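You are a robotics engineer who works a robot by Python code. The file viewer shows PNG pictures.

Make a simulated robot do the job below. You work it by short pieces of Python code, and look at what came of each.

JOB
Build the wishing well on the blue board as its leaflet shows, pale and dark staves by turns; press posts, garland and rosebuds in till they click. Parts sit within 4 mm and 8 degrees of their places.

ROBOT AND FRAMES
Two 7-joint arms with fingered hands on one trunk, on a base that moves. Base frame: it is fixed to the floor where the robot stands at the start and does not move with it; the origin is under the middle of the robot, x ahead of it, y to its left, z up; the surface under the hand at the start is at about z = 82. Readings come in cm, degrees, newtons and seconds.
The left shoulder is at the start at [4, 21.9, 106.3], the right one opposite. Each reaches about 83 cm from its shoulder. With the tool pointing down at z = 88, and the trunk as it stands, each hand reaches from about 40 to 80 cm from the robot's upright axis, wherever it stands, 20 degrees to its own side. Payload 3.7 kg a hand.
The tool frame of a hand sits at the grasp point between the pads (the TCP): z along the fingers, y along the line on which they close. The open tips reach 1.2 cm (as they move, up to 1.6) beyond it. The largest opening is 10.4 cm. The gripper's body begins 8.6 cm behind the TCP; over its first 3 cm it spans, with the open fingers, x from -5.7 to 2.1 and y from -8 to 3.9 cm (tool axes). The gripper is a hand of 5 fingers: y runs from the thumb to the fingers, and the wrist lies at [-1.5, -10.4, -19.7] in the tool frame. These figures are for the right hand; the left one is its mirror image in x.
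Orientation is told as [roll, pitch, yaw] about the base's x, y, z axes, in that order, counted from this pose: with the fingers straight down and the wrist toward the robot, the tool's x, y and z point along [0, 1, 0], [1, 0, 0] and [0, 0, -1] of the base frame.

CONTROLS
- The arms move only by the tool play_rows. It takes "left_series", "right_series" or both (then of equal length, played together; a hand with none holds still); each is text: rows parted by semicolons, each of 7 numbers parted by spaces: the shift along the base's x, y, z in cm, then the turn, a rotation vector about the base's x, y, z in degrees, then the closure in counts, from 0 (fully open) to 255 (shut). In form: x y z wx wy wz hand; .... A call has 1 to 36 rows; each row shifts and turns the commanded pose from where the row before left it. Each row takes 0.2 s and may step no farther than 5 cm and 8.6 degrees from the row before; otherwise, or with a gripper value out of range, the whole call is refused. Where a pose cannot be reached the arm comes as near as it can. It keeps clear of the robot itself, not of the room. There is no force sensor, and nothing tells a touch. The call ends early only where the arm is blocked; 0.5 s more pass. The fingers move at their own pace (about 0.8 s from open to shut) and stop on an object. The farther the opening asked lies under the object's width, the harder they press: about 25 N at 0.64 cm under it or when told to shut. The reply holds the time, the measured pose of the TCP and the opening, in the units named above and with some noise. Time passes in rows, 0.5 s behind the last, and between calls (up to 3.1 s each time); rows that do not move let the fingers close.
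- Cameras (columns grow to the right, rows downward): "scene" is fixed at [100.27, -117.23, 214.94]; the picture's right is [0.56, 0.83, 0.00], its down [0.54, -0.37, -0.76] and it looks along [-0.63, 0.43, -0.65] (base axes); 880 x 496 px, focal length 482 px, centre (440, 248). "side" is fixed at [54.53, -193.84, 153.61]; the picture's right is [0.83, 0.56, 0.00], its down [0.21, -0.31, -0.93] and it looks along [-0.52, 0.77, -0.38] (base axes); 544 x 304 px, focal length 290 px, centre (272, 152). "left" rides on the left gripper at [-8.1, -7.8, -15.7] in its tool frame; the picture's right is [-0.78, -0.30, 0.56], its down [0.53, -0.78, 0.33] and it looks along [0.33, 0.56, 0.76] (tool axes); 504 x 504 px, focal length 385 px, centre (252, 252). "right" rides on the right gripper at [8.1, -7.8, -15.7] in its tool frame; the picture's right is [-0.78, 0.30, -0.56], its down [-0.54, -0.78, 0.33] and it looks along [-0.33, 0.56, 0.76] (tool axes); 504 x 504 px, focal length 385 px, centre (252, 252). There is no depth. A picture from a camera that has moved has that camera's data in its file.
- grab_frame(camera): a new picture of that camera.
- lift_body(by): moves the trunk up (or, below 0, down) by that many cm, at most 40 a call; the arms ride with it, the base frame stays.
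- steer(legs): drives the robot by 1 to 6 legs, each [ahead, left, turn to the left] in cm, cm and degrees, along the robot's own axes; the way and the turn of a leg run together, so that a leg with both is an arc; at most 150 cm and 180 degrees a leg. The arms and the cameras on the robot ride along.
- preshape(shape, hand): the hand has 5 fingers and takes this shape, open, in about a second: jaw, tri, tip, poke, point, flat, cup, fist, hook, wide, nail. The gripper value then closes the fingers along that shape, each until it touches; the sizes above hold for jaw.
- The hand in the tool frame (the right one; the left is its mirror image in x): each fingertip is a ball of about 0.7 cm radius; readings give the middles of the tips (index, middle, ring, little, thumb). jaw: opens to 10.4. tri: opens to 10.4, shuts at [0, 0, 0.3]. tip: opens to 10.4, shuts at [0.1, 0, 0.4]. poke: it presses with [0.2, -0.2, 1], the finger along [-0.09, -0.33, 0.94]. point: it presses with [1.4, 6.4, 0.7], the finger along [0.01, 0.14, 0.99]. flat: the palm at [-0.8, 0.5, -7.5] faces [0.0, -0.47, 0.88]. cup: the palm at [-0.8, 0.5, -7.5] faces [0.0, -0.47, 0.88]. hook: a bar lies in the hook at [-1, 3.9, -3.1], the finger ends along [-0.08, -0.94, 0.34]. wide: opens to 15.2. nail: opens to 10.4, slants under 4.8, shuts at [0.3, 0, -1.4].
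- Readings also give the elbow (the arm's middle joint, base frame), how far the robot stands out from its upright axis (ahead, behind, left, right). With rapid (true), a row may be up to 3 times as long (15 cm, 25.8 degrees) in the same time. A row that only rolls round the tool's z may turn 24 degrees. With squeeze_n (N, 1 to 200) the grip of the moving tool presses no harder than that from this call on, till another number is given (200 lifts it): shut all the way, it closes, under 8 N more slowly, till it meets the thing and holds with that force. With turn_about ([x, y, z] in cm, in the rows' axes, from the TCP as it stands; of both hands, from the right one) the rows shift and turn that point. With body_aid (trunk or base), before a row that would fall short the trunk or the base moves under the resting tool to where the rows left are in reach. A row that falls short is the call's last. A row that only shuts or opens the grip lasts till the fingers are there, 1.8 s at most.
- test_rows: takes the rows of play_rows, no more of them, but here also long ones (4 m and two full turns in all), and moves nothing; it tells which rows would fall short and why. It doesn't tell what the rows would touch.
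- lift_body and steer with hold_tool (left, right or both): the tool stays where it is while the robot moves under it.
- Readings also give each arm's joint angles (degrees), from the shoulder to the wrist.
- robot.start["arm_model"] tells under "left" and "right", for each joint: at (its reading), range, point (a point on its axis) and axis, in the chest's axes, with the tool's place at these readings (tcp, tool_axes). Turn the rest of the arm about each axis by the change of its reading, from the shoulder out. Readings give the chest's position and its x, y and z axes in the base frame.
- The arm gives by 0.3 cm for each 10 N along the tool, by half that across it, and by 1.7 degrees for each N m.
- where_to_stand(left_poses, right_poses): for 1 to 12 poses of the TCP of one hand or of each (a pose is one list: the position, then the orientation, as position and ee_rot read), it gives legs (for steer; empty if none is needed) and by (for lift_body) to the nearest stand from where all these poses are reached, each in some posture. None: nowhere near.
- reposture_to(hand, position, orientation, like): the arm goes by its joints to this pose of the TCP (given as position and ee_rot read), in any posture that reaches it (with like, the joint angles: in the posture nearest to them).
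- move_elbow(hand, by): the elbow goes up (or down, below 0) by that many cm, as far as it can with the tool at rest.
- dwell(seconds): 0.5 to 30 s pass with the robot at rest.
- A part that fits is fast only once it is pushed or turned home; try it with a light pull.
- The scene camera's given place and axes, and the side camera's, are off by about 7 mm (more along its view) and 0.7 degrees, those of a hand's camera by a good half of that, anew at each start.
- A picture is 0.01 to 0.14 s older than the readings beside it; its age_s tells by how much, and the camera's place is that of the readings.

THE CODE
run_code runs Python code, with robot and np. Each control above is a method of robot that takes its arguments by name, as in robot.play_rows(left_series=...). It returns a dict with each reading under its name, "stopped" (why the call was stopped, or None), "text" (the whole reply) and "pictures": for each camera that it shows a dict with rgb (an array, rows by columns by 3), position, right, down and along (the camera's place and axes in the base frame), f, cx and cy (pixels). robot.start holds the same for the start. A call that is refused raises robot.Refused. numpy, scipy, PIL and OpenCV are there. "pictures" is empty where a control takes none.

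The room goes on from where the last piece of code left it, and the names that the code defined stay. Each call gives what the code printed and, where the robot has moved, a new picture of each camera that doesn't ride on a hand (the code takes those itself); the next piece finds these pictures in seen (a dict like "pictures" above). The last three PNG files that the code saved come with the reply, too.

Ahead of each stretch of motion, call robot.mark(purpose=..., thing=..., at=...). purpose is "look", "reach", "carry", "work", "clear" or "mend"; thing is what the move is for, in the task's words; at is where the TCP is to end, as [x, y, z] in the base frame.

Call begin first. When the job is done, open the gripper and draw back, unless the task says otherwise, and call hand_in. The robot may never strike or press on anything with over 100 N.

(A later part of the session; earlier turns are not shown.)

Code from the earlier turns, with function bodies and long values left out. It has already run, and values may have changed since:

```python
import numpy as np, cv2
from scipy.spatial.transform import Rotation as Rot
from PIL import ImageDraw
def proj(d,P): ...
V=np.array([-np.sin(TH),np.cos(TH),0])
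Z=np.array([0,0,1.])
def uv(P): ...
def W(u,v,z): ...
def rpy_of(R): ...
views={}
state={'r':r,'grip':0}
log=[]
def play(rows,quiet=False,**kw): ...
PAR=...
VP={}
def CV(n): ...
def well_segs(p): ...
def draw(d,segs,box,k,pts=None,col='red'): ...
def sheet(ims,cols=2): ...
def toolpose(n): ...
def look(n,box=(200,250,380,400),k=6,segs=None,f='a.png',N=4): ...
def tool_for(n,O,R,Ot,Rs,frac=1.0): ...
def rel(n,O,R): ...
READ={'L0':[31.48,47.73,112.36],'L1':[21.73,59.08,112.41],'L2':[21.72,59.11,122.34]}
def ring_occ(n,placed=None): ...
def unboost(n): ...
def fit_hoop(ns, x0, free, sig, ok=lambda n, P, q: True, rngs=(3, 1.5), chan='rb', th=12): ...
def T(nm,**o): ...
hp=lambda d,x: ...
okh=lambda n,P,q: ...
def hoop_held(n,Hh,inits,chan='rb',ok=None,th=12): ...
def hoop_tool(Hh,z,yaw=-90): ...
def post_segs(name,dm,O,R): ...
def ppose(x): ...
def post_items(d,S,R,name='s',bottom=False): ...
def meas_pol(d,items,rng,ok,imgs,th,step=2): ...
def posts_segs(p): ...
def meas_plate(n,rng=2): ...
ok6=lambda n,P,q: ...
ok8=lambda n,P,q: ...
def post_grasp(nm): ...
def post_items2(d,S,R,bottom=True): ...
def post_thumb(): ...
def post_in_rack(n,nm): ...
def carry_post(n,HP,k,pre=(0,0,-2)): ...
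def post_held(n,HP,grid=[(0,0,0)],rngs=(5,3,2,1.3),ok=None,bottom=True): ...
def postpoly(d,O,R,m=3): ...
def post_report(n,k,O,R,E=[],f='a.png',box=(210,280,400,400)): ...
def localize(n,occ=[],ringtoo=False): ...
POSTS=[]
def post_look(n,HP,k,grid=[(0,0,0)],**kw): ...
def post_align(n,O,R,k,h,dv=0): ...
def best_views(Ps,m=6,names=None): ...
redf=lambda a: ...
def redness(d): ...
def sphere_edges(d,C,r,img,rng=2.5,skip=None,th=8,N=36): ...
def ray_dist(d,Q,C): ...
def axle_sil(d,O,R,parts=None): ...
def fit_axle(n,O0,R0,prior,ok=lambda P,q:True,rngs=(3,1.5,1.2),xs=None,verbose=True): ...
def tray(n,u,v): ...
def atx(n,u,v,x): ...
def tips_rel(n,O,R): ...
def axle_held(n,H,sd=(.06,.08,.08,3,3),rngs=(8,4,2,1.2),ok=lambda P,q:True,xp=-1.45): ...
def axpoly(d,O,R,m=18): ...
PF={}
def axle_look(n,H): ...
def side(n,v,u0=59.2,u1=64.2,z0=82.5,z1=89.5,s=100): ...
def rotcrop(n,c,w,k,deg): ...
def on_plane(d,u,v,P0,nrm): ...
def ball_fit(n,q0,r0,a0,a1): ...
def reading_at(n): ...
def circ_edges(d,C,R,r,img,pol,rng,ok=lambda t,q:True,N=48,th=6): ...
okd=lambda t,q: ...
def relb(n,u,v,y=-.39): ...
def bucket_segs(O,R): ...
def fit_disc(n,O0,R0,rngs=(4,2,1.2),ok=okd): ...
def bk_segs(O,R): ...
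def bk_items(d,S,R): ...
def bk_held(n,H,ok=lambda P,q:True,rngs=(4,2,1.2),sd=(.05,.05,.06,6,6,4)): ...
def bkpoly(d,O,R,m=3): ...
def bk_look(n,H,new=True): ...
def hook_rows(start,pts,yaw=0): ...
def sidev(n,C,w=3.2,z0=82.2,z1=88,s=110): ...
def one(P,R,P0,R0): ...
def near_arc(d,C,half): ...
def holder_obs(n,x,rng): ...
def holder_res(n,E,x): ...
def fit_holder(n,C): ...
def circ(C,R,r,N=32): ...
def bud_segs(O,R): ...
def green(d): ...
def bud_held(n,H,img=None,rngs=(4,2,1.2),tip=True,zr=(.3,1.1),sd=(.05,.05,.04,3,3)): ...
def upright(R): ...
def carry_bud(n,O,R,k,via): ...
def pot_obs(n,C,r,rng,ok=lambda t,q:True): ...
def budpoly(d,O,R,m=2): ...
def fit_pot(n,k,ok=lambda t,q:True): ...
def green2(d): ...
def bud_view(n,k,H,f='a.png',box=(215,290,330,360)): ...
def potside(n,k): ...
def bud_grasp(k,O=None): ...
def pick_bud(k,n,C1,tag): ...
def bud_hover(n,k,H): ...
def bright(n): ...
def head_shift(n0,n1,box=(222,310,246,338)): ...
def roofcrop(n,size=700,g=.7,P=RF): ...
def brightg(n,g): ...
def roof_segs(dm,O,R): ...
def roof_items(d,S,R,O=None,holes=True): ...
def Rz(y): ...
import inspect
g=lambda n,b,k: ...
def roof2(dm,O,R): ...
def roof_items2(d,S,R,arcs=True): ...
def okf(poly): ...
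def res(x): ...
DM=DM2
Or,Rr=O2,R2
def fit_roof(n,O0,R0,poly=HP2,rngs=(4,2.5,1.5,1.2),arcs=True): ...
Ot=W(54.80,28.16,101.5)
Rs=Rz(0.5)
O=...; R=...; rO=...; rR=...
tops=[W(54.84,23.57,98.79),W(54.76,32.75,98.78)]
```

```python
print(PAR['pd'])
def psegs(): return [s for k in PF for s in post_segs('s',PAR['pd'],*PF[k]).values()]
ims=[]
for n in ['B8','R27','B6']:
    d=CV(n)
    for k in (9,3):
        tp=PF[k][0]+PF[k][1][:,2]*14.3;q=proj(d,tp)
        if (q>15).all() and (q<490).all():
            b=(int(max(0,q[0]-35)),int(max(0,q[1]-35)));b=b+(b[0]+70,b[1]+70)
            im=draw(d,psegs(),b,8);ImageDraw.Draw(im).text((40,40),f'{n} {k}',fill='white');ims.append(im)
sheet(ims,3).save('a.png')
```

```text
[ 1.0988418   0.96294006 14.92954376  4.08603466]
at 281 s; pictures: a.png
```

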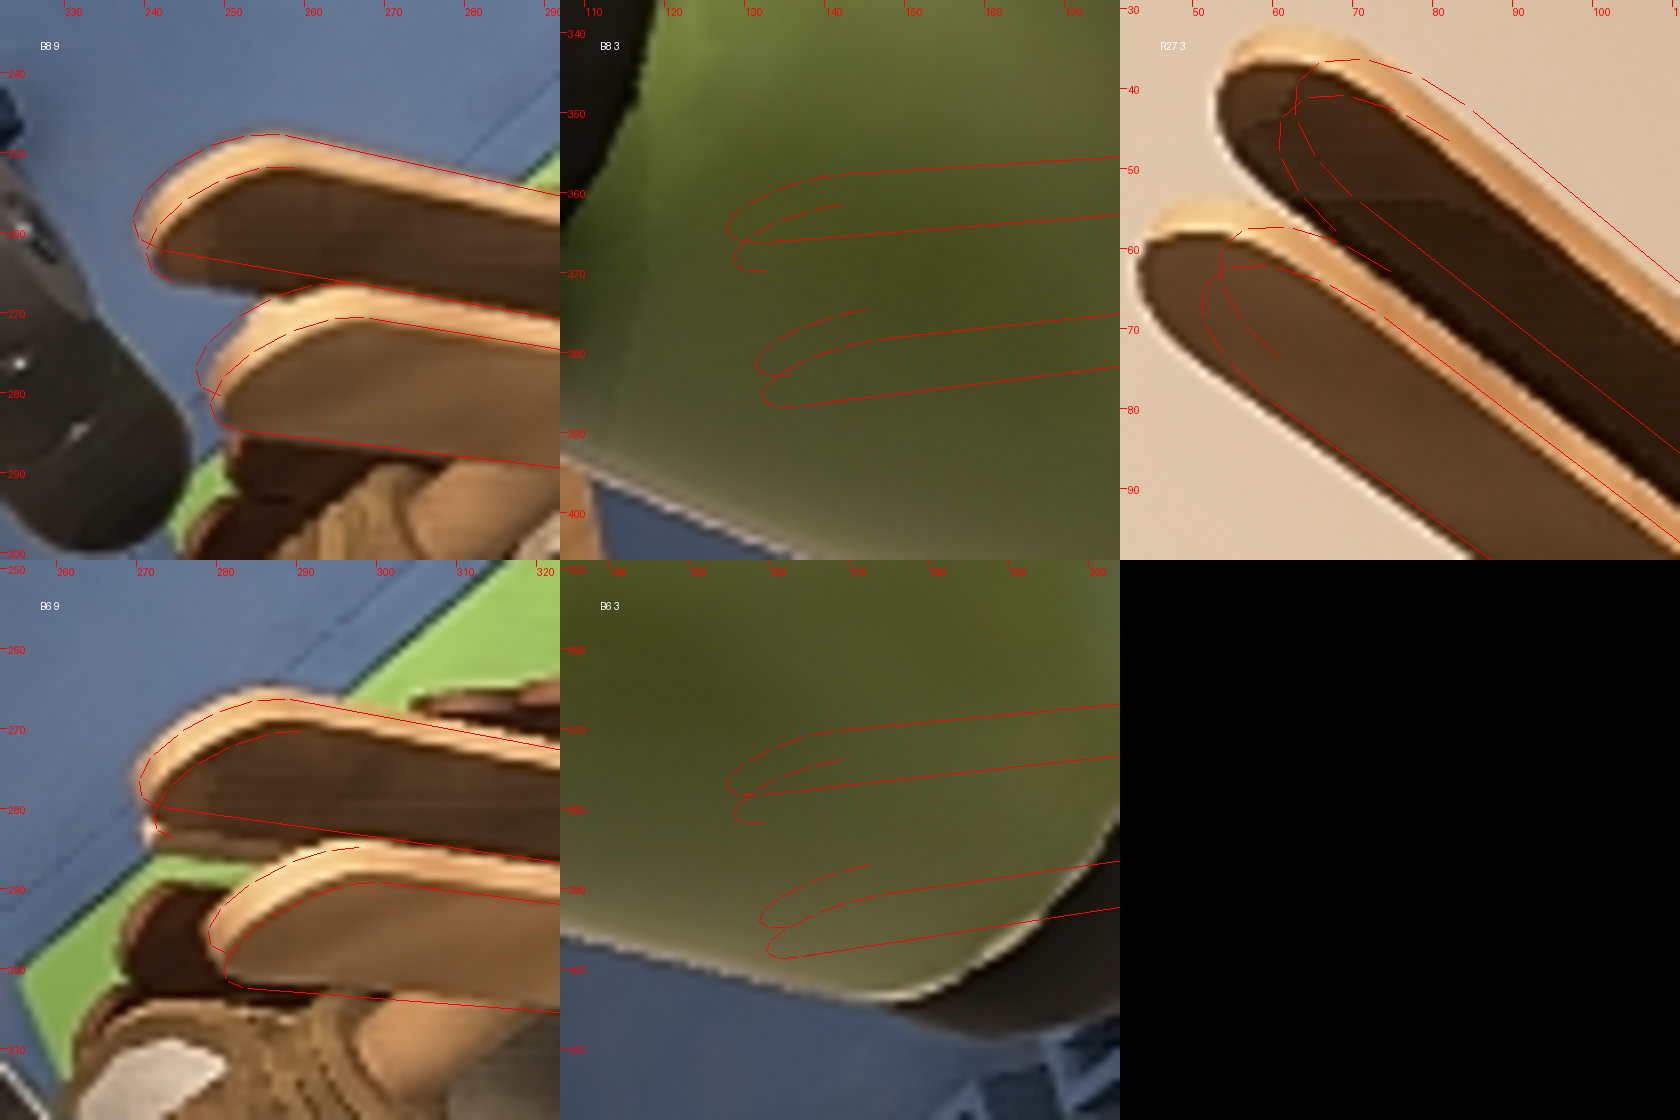

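```python
tp=PF[3][0]+PF[3][1][:,2]*14.3
bv=[x for x in best_views([tp],12) if x[1][0] in 'BRX'];print(bv)
ims=[]
for n in [x[1] for x in bv if x[1][0]=='R'][:12]:
    d=CV(n);q=proj(d,tp);b=(int(max(0,q[0]-35)),int(max(0,q[1]-35)));b=b+(b[0]+70,b[1]+70)
    im=draw(d,psegs(),b,6);ImageDraw.Draw(im).text((40,40),f'{n} {None if n not in VP else VP[n].round(2)}',fill='blue');ims.append(im)
sheet(ims,4).save('a.png')
draw(CV('R27'),psegs()+list(well_segs(PAR).values()),(0,0,504,504),2.2).save('b.png')
```

```text
[(15.2, 'R19', [71.0, 96.0]), (15.2, 'R20', [51.0, 82.0]), (15.2, 'R21', [66.0, 91.0]), (15.4, 'R25', [74.0, 64.0]), (15.5, 'R26', [76.0, 68.0]), (15.5, 'R27', [77.0, 64.0]), (15.6, 'R22', [103.0, 114.0]), (15.7, 'R18', [106.0, 116.0]), (15.7, 'R23', [103.0, 114.0]), (15.7, 'R24', [98.0, 84.0]), (21.3, 'B8', [142.0, 372.0]), (21.4, 'B7', [146.0, 372.0]), (21.5, 'B5', [181.0, 416.0]), (21.5, 'X14', [125.0, 368.0]), (21.6, 'B6', [169.0, 384.0]), (21.6, 'X13', [126.0, 369.0]), (23.5, 'X12', [167.0, 373.0]), (25.3, 'X11', [193.0, 375.0])]
at 281 s; pictures: a.png, b.png
```

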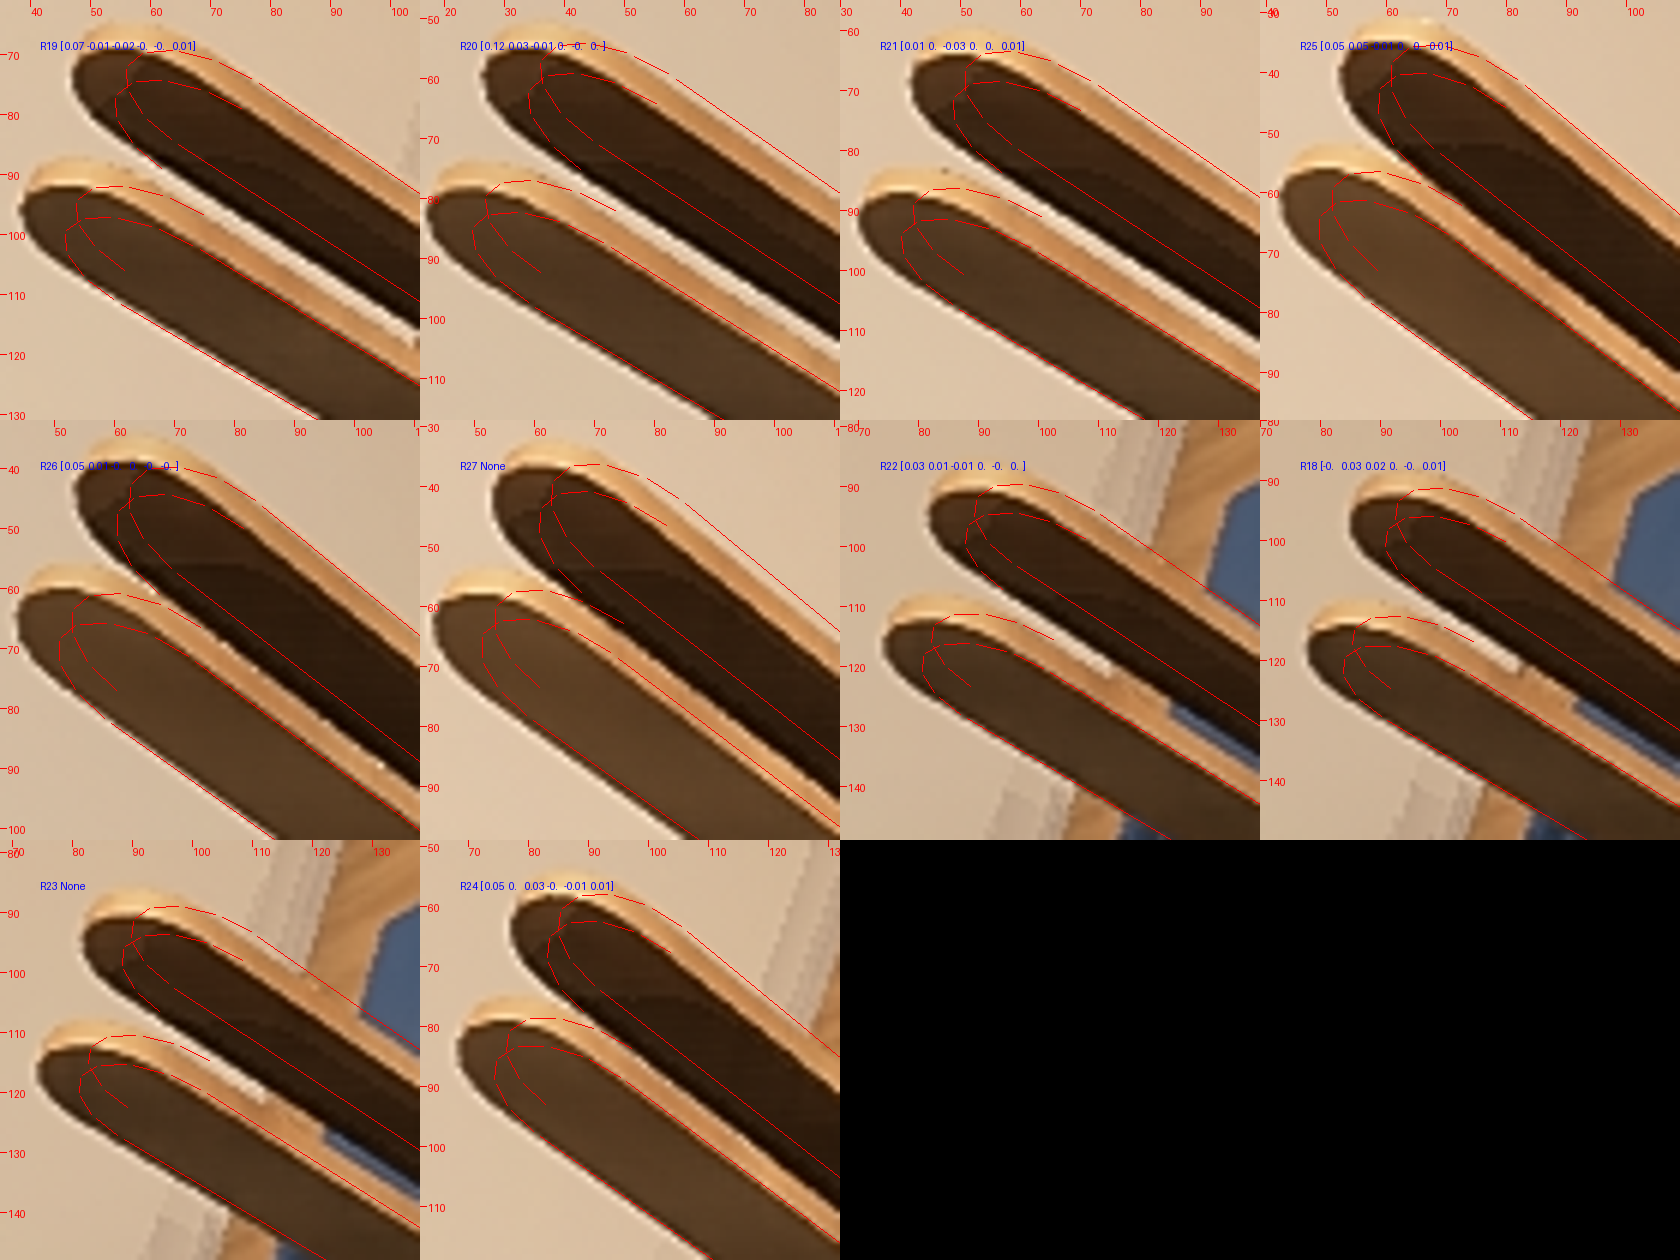

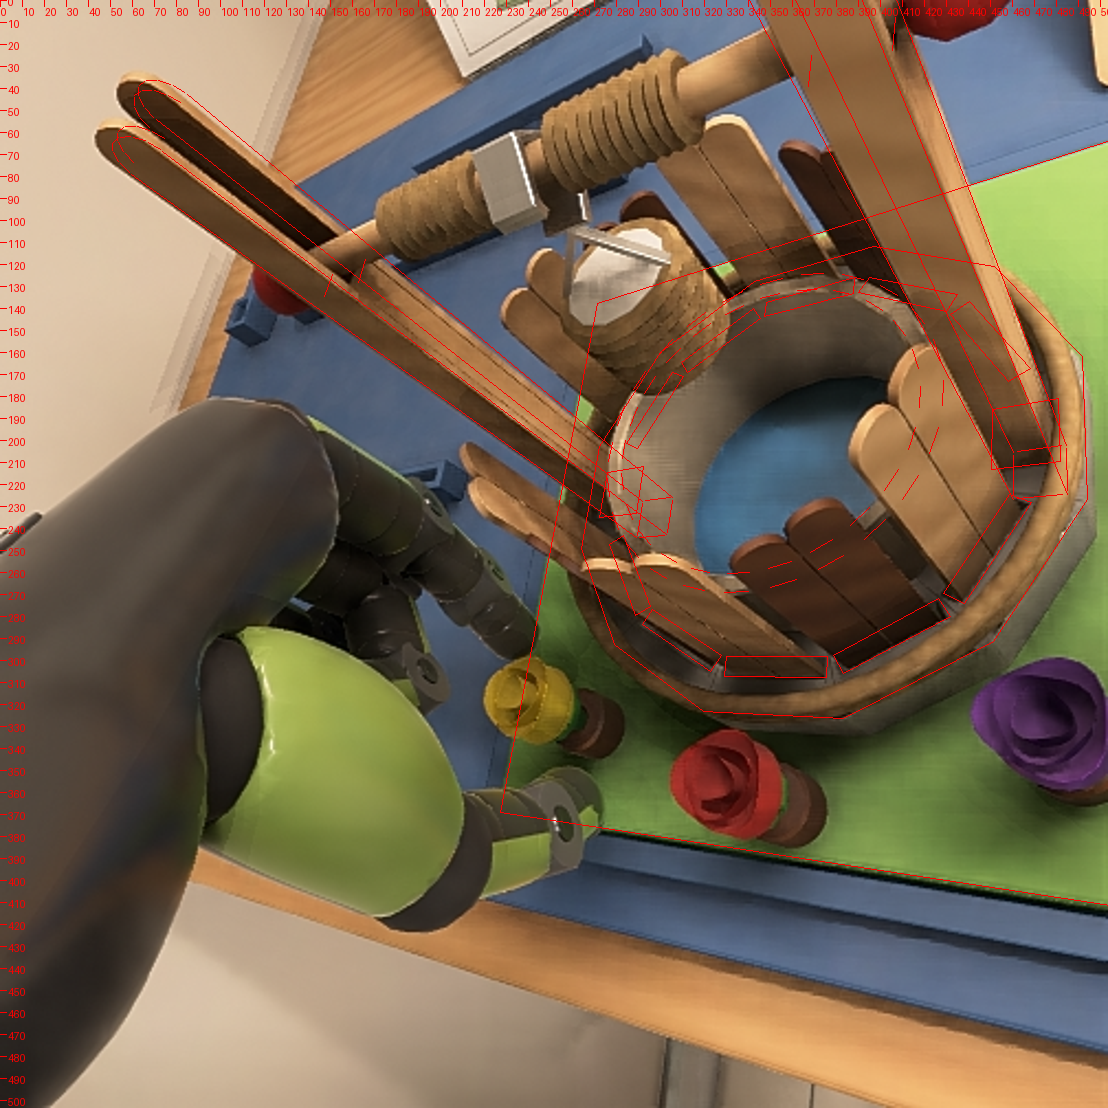

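```python
ims=[]
for k in (3,9):
    tp=PF[k][0]+PF[k][1][:,2]*14.3
    names=list(views);i0=names.index('Q2e' if k==3 else 'Q1m')
    bv=best_views([tp],10,names[i0:]);print(k,bv)
    sel=[x[1] for x in bv if not(k==3 and x[1] in('R19','R20','R21','R25','R26','R27','R23','R24','R22'))]
    ims=[]
    for n in sel[:20]:
        d=CV(n);q=proj(d,tp);b=(int(min(434,max(0,q[0]-35))),int(min(434,max(0,q[1]-35))));b=b+(b[0]+70,b[1]+70)
        im=draw(d,psegs(),b,5);ImageDraw.Draw(im).text((40,40),f'{n} {uv(d["position"]).round(0)}',fill='yellow');ims.append(im)
    sheet(ims,5).save('a.png' if k==3 else 'b.png')
```

```text
3 [(15.2, 'R19', [71.0, 96.0]), (15.2, 'R20', [51.0, 82.0]), (15.2, 'R21', [66.0, 91.0]), (15.4, 'R25', [74.0, 64.0]), (15.5, 'R26', [76.0, 68.0]), (15.5, 'R27', [77.0, 64.0]), (15.6, 'R22', [103.0, 114.0]), (15.7, 'R18', [106.0, 116.0]), (15.7, 'R23', [103.0, 114.0]), (15.7, 'R24', [98.0, 84.0]), (19.5, 'Q2f', [237.0, 319.0]), (19.6, 'Q2g', [239.0, 320.0]), (20.3, 'Q2e', [249.0, 322.0]), (21.3, 'B8', [142.0, 372.0]), (21.4, 'B7', [146.0, 372.0]), (21.5, 'B5', [181.0, 416.0]), (21.5, 'X14', [125.0, 368.0]), (21.6, 'B6', [169.0, 384.0]), (21.6, 'X13', [126.0, 369.0]), (23.5, 'X12', [167.0, 373.0]), (25.3, 'X11', [193.0, 375.0])]
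9 [(15.2, 'B8', [257.0, 267.0]), (15.3, 'B7', [261.0, 268.0]), (15.6, 'B5', [308.0, 319.0]), (15.7, 'B6', [289.0, 285.0]), (16.6, 'X14', [267.0, 275.0]), (16.7, 'X13', [267.0, 276.0]), (17.2, 'Q2f', [408.0, 221.0]), (17.3, 'Q2g', [409.0, 223.0]), (18.1, 'Q2e', [414.0, 229.0]), (19.1, 'X12', [298.0, 292.0]), (19.6, 'Q1m', [238.0, 318.0]), (19.6, 'Q1n', [239.0, 318.0]), (19.6, 'Q2d', [427.0, 247.0]), (21.1, 'X11', [317.0, 305.0]), (23.0, 'R12', [20.0, 311.0]), (24.8, 'Q2c', [437.0, 273.0]), (25.3, 'R5', [24.0, 272.0])]
at 281 s; pictures: a.png, b.png
```

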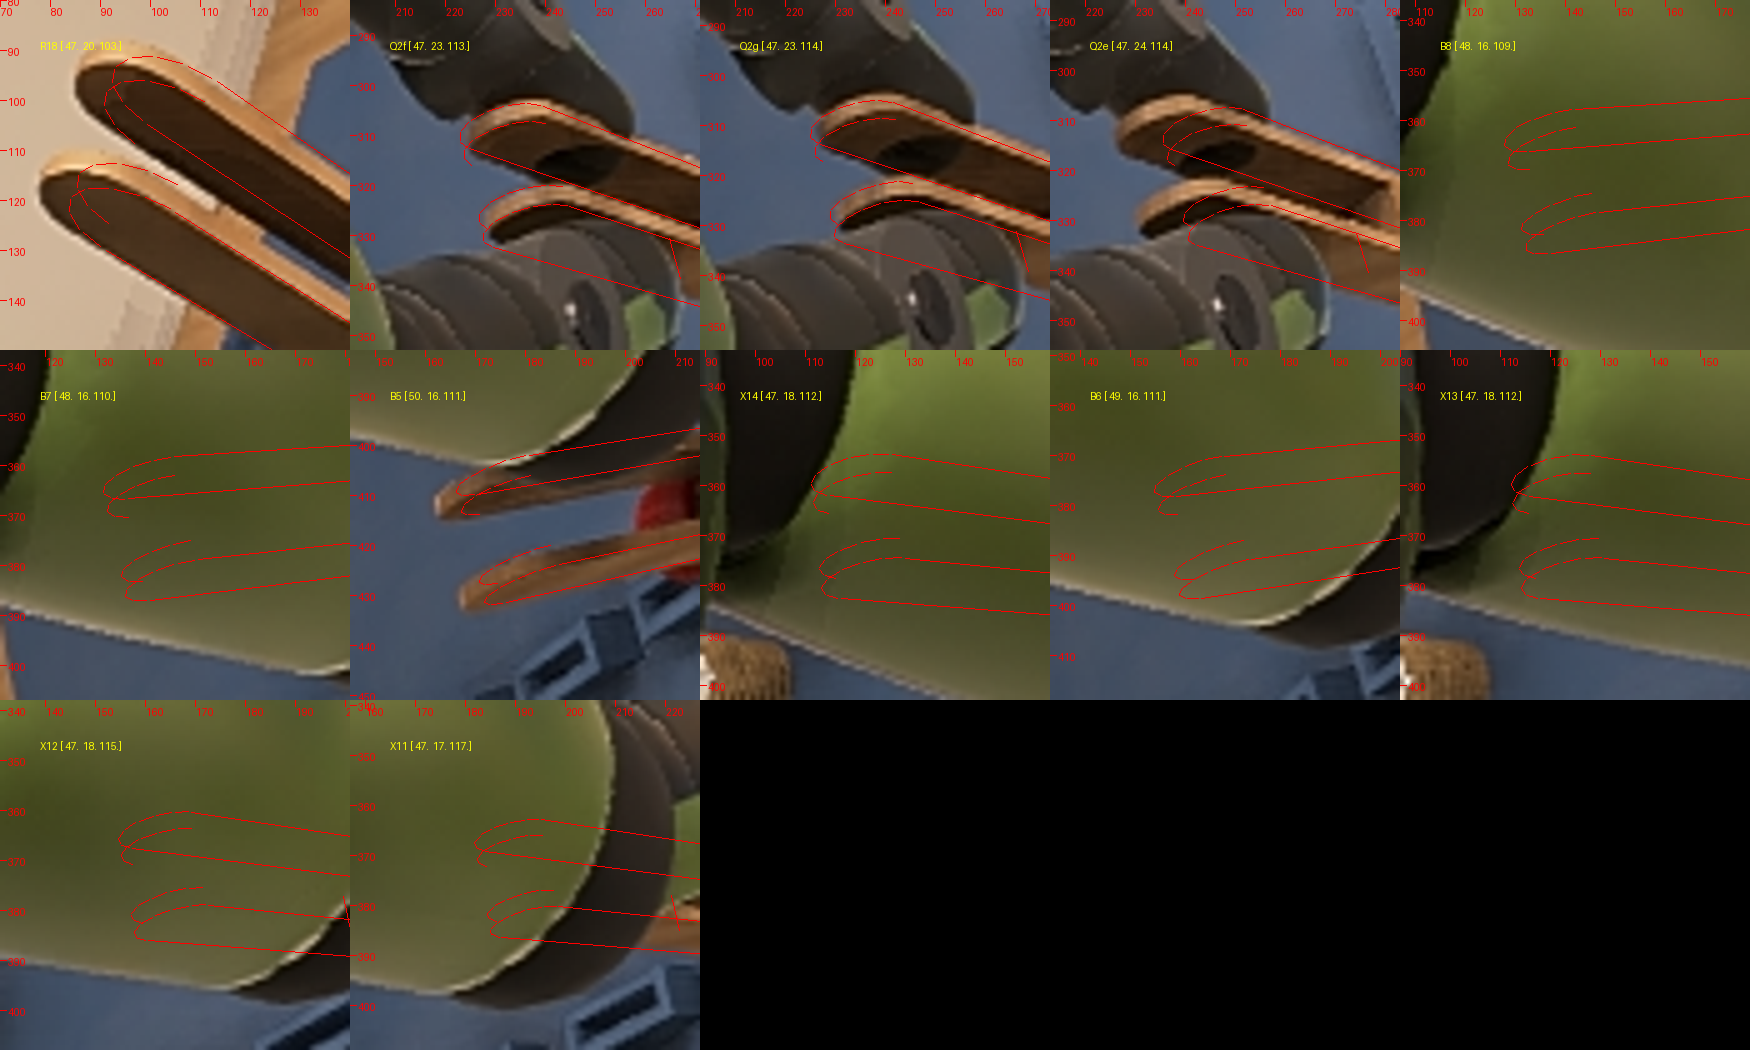

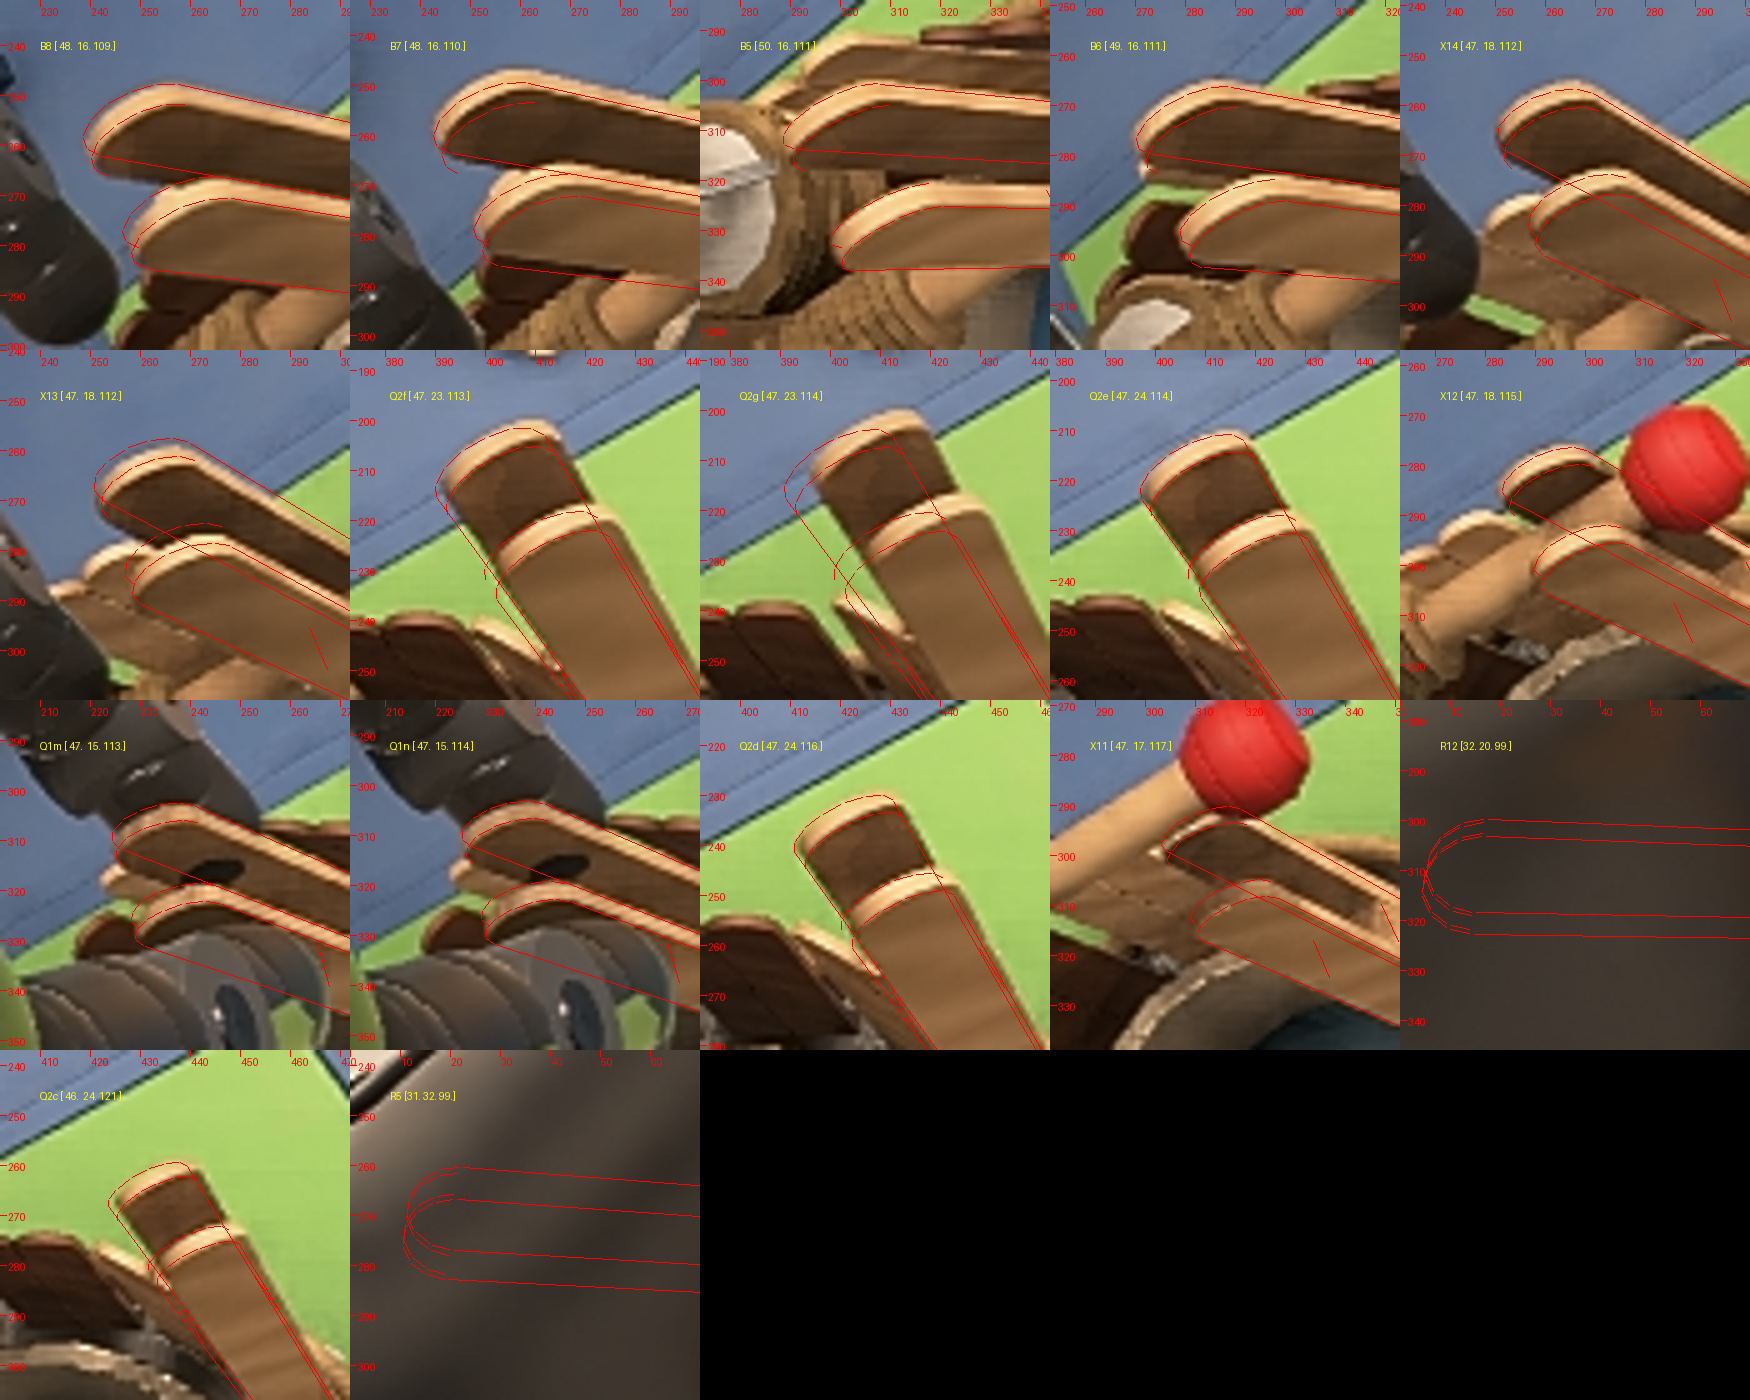

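```python
for n in ['Q1k','Q1l','Q1m','Q1n','Q2c','Q2d','Q2e','Q2f','Q2g']:
    P,R_=toolpose(n);print(n,uv(P).round(2),(rpy_of(R_)-[0,0,24]).round(2),'read',uv(np.array(READ[n])).round(2),None if n not in VP else VP[n].round(2))
sheet([draw(CV(n),psegs(),(100,70,220,190),7) for n in ['R27']]+[draw(CV(n),psegs(),(130,110,250,230),7) for n in ['R22']]).save('a.png')
sheet([draw(CV(n),psegs()+list(well_segs(PAR).values()),(200,150,504,504),2.9) for n in ['Q2f','Q2g']]).save('b.png')
```

```text
Q1k [54.78 23.63 97.81] [-0.35 -1.71  2.66] read [54.8  23.66 97.75] [ 0.03 -0.04  0.04  0.   -0.    0.  ]
Q1l [54.8  23.61 97.76] [-0.36 -1.79  2.66] read [54.8  23.67 97.71] [ 0.04 -0.05  0.05 -0.   -0.    0.  ]
Q1m [54.77 23.62 97.87] [-0.23 -1.49  2.65] read [54.79 23.7  97.75] [-0.06  0.03  0.07  0.01  0.01  0.  ]
Q1n [54.79 23.63 97.93] [-0.16 -1.27  2.63] read [54.75 23.7  97.8 ] [ 0.03  0.02  0.04  0.01 -0.01  0.02]
Q2c [ 54.48  32.59 105.85] [ 0.37 -0.77  2.29] read [ 54.43  32.52 105.8 ] [-0.03  0.14  0.03  0.02  0.    0.02]
Q2d [ 54.94  32.85 100.59] [ 0.62 -0.17  3.28] read [ 54.88  32.84 100.53] [ 0.01  0.01 -0.02  0.   -0.    0.01]
Q2e [54.71 32.79 98.82] [ 0.59 -0.21  3.14] read [54.69 32.8  98.81] [-0.11 -0.    0.03 -0.    0.01  0.02]
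Q2f [54.75 32.76 97.77] [ 0.68 -0.59  3.27] read [54.66 32.79 97.78] [-0.    0.03 -0.01  0.   -0.    0.03]
Q2g [54.76 32.74 97.97] [ 0.72 -0.23  3.17] read [54.71 32.84 97.96] [ 0.04 -0.04 -0.07 -0.01 -0.01  0.02]
at 281 s; pictures: a.png, b.png
```

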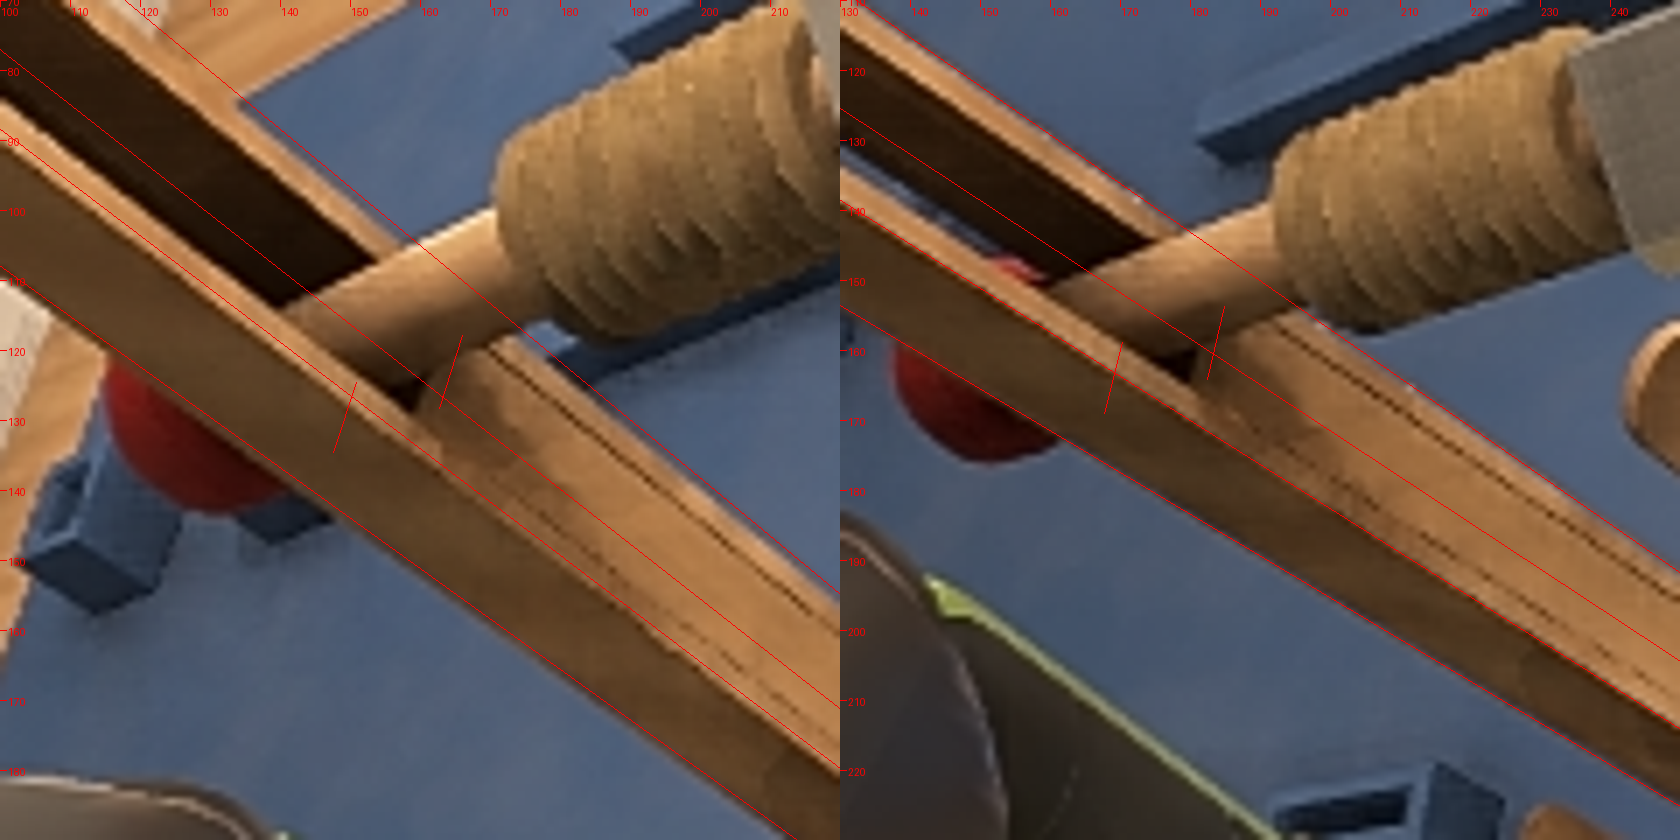

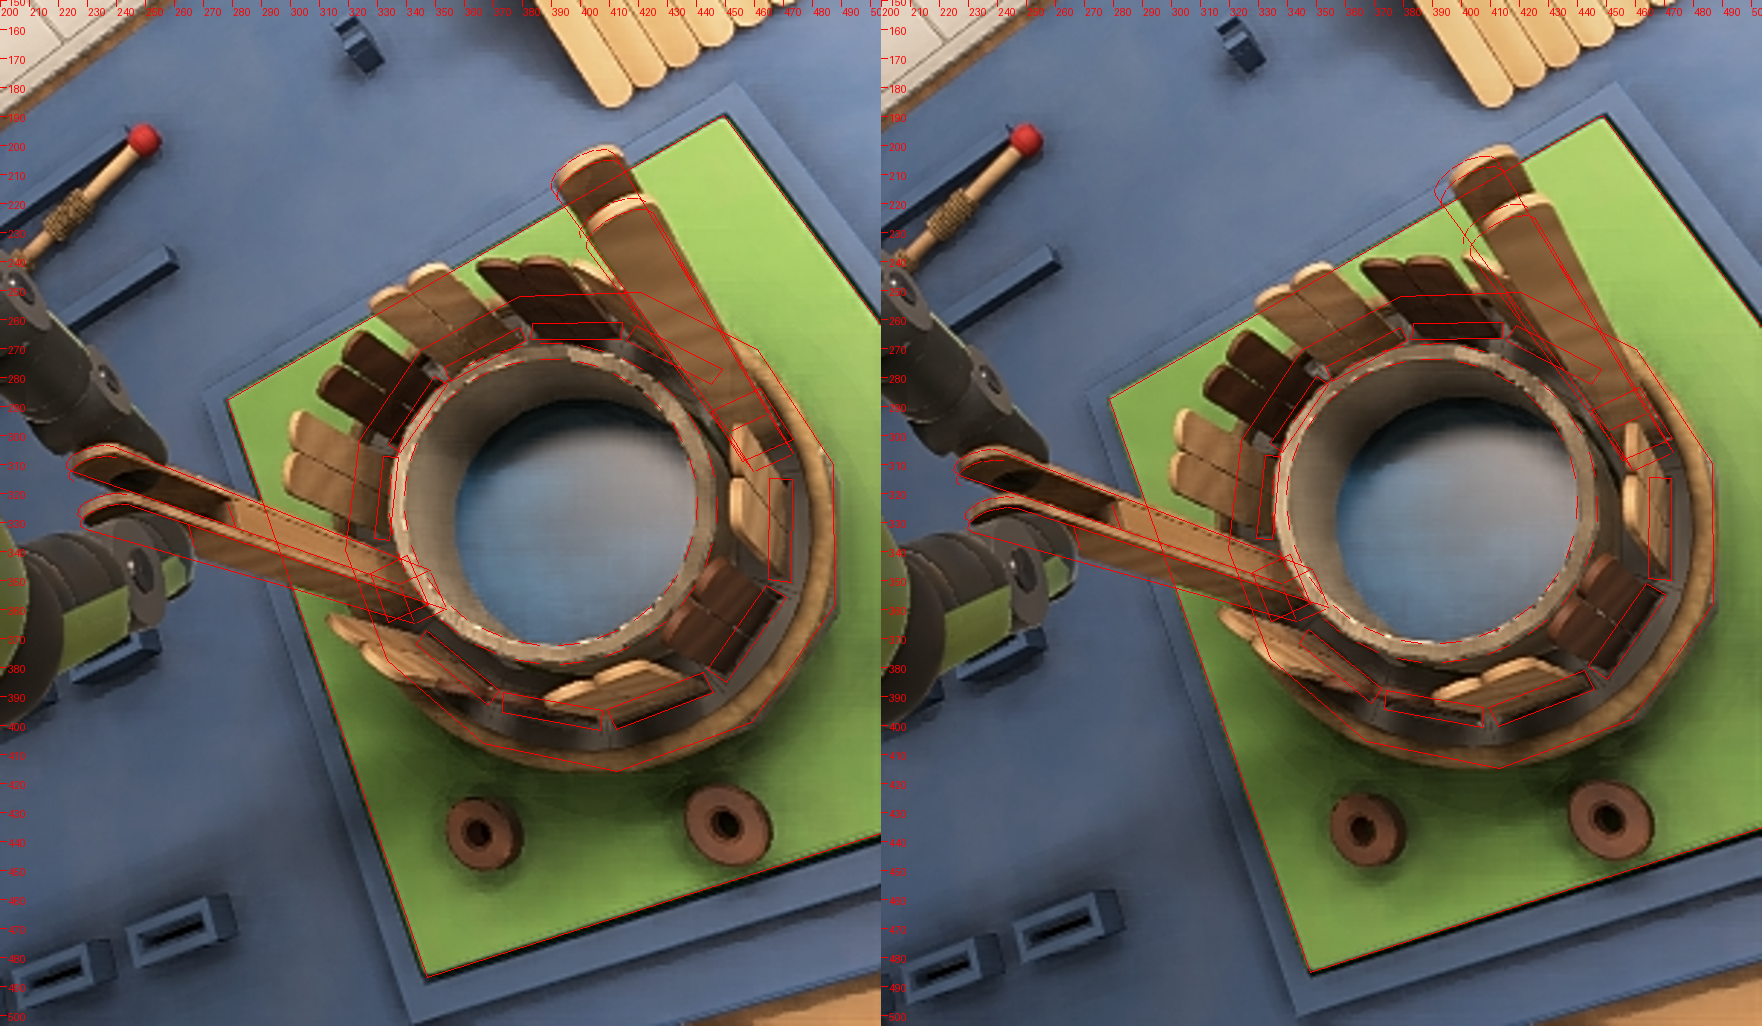

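```python
i0=[i for i,(rows,r) in enumerate(log) if abs(uv(np.array(r['left_position']))[2]-98)<1.2 and abs(uv(np.array(r['left_position']))[0]-54.7)<.5]
for i in range(i0[0],i0[-1]+3):
    rows,r=log[i];s=np.sum([x[:3] for x in rows],0);print(i,r['t'],len(rows),'cmd',(Rz(0).T@s).round(2),'g',int(rows[-1][6]),'->',uv(np.array(r['left_position'])).round(2),r['left_opening'],[round(float(x[2]),2) for x in rows][:8])
Oa=W(54.83,28.13,95.01)
def axsegs(d,O=Oa,a=Rz(.5)[:,1]):
    out=[]
    for s0,s1,r in [(-5.2,-2.7,.3),(2.7,5.2,.3),(-2.6,-.8,.52),(.8,2.6,.52)]:
        w=np.cross(O-d['position'],a);w/=np.linalg.norm(w)
        out+=[(O+a*s0+sg*r*w,O+a*s1+sg*r*w) for sg in(1,-1)]
    return out
draw(CV('R22'),psegs()+axsegs(CV('R22')),(60,0,504,240),4).save('a.png')
draw(CV('B5'),psegs()+axsegs(CV('B5')),(150,240,440,460),6).save('b.png')
```

```text
74 158.0 4 cmd [-0.07  0.1  -1.75] g 255 -> [54.85 23.5  98.76] 0.54 [-0.3, -0.5, -0.5, -0.45]
75 159.3 5 cmd [-0.03 -0.02 -1.3 ] g 255 -> [54.8  23.66 97.75] 0.52 [-0.3, -0.35, -0.3, -0.2, -0.15]
76 160.0 2 cmd [ 0.   0.  -0.3] g 255 -> [54.8  23.67 97.71] 0.52 [-0.15, -0.15]
77 160.8 3 cmd [0.   0.   0.75] g 255 -> [54.79 23.7  97.75] 0.54 [0.25, 0.3, 0.2]
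78 161.2 1 cmd [0.  0.  0.2] g 255 -> [54.75 23.7  97.8 ] 0.53 [0.2]
79 163.1 2 cmd [ 0.    0.   -0.22] g 185 -> [54.71 23.52 97.88] 2.85 [-0.22, 0.0]
80 166.9 16 cmd [14.32 36.5   1.64] g 185 -> [69.08 60.18 99.53] 2.84 [0.81, 1.96, 2.17, 0.06, 0.0, 0.0, 0.0, 0.0]
81 167.9 3 cmd [-0.03  0.02 -2.64] g 185 -> [69.08 60.31 97.01] 2.84 [-0.79, -1.19, -0.66]
82 169.6 1 cmd [0. 0. 0.] g 255 -> [69.07 60.31 97.04] 0.28 [0.0]
83 173.4 17 cmd [-14.55 -27.53   8.92] g 255 -> [ 54.43  32.52 105.8 ] 0.3 [0.62, 1.49, 2.37, 3.12, 2.34, 0.17, 0.0, 0.0]
84 174.9 6 cmd [ 0.33  0.19 -5.23] g 255 -> [ 54.88  32.84 100.53] 0.3 [-0.45, -1.1, -1.32, -1.25, -0.79, -0.32]
85 176.1 4 cmd [-0.18 -0.07 -1.75] g 255 -> [54.69 32.8  98.81] 0.3 [-0.3, -0.5, -0.5, -0.45]
86 177.4 6 cmd [-0.02 -0.   -1.5 ] g 255 -> [54.66 32.79 97.78] 0.29 [-0.3, -0.35, -0.35, -0.25, -0.15, -0.1]
87 178.4 3 cmd [0.   0.   0.85] g 255 -> [54.71 32.84 97.96] 0.3 [0.3, 0.3, 0.25]
88 180.0 2 cmd [ 0.    0.   -0.25] g 185 -> [54.67 32.73 97.94] 2.64 [-0.25, 0.0]
89 182.9 13 cmd [ 18.     8.99 -11.42] g 225 -> [72.6  41.81 86.48] 1.45 [0.81, 1.96, 2.02, -0.15, -0.23, -0.55, -2.2, -2.85]
90 184.3 4 cmd [ 0.07 -0.11 -2.24] g 225 -> [72.74 41.65 84.23] 1.45 [-0.9, -0.78, -0.38, -0.18]
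91 185.9 3 cmd [0.09 0.14 0.  ] g 252 -> [72.84 41.71 84.35] 0.0 [0.0, 0.0, 0.0]
92 187.2 4 cmd [0. 0. 2.] g 252 -> [72.71 41.76 86.31] 0.0 [0.3, 0.6, 0.7, 0.4]
93 191.5 3 cmd [-1.03  0.05 -0.7 ] g 212 -> [71.81 41.76 85.45] 3.66 [-0.23, -0.23, -0.23]
94 194.3 5 cmd [ 0.35 -1.61  0.  ] g 213 -> [72.19 40.06 85.54] 2.06 [0.0, 0.0, 0.0, 0.0, 0.0]
95 195.4 4 cmd [ 0.12 -0.   -1.5 ] g 213 -> [72.34 40.28 84.22] 1.52 [-0.6, -0.5, -0.26, -0.15]
96 196.5 1 cmd [0. 0. 0.] g 250 -> [72.34 40.28 84.24] 0.42 [0.0]
97 197.6 4 cmd [0. 0. 2.] g 250 -> [72.16 40.23 86.05] 0.41 [0.3, 0.6, 0.7, 0.4]
98 201.3 16 cmd [-17.48 -13.55  14.93] g 250 -> [ 54.78  26.6  101.  ] 0.37 [0.6, 1.46, 2.31, 3.02, 3.01, 2.99, 2.42, 0.63]
99 202.8 5 cmd [-0.02  0.11 -2.25] g 250 -> [54.71 26.76 98.81] 0.24 [-0.3, -0.61, -0.61, -0.52, -0.21]
100 204.5 6 cmd [-0.07 -0.03 -2.98] g 250 -> [54.7  26.72 95.82] 0.35 [-0.36, -0.66, -0.77, -0.66, -0.36, -0.18]
101 205.8 1 cmd [0. 0. 0.] g 195 -> [54.72 26.85 95.75] 2.31 [0.0]
at 281 s; pictures: a.png, b.png
```

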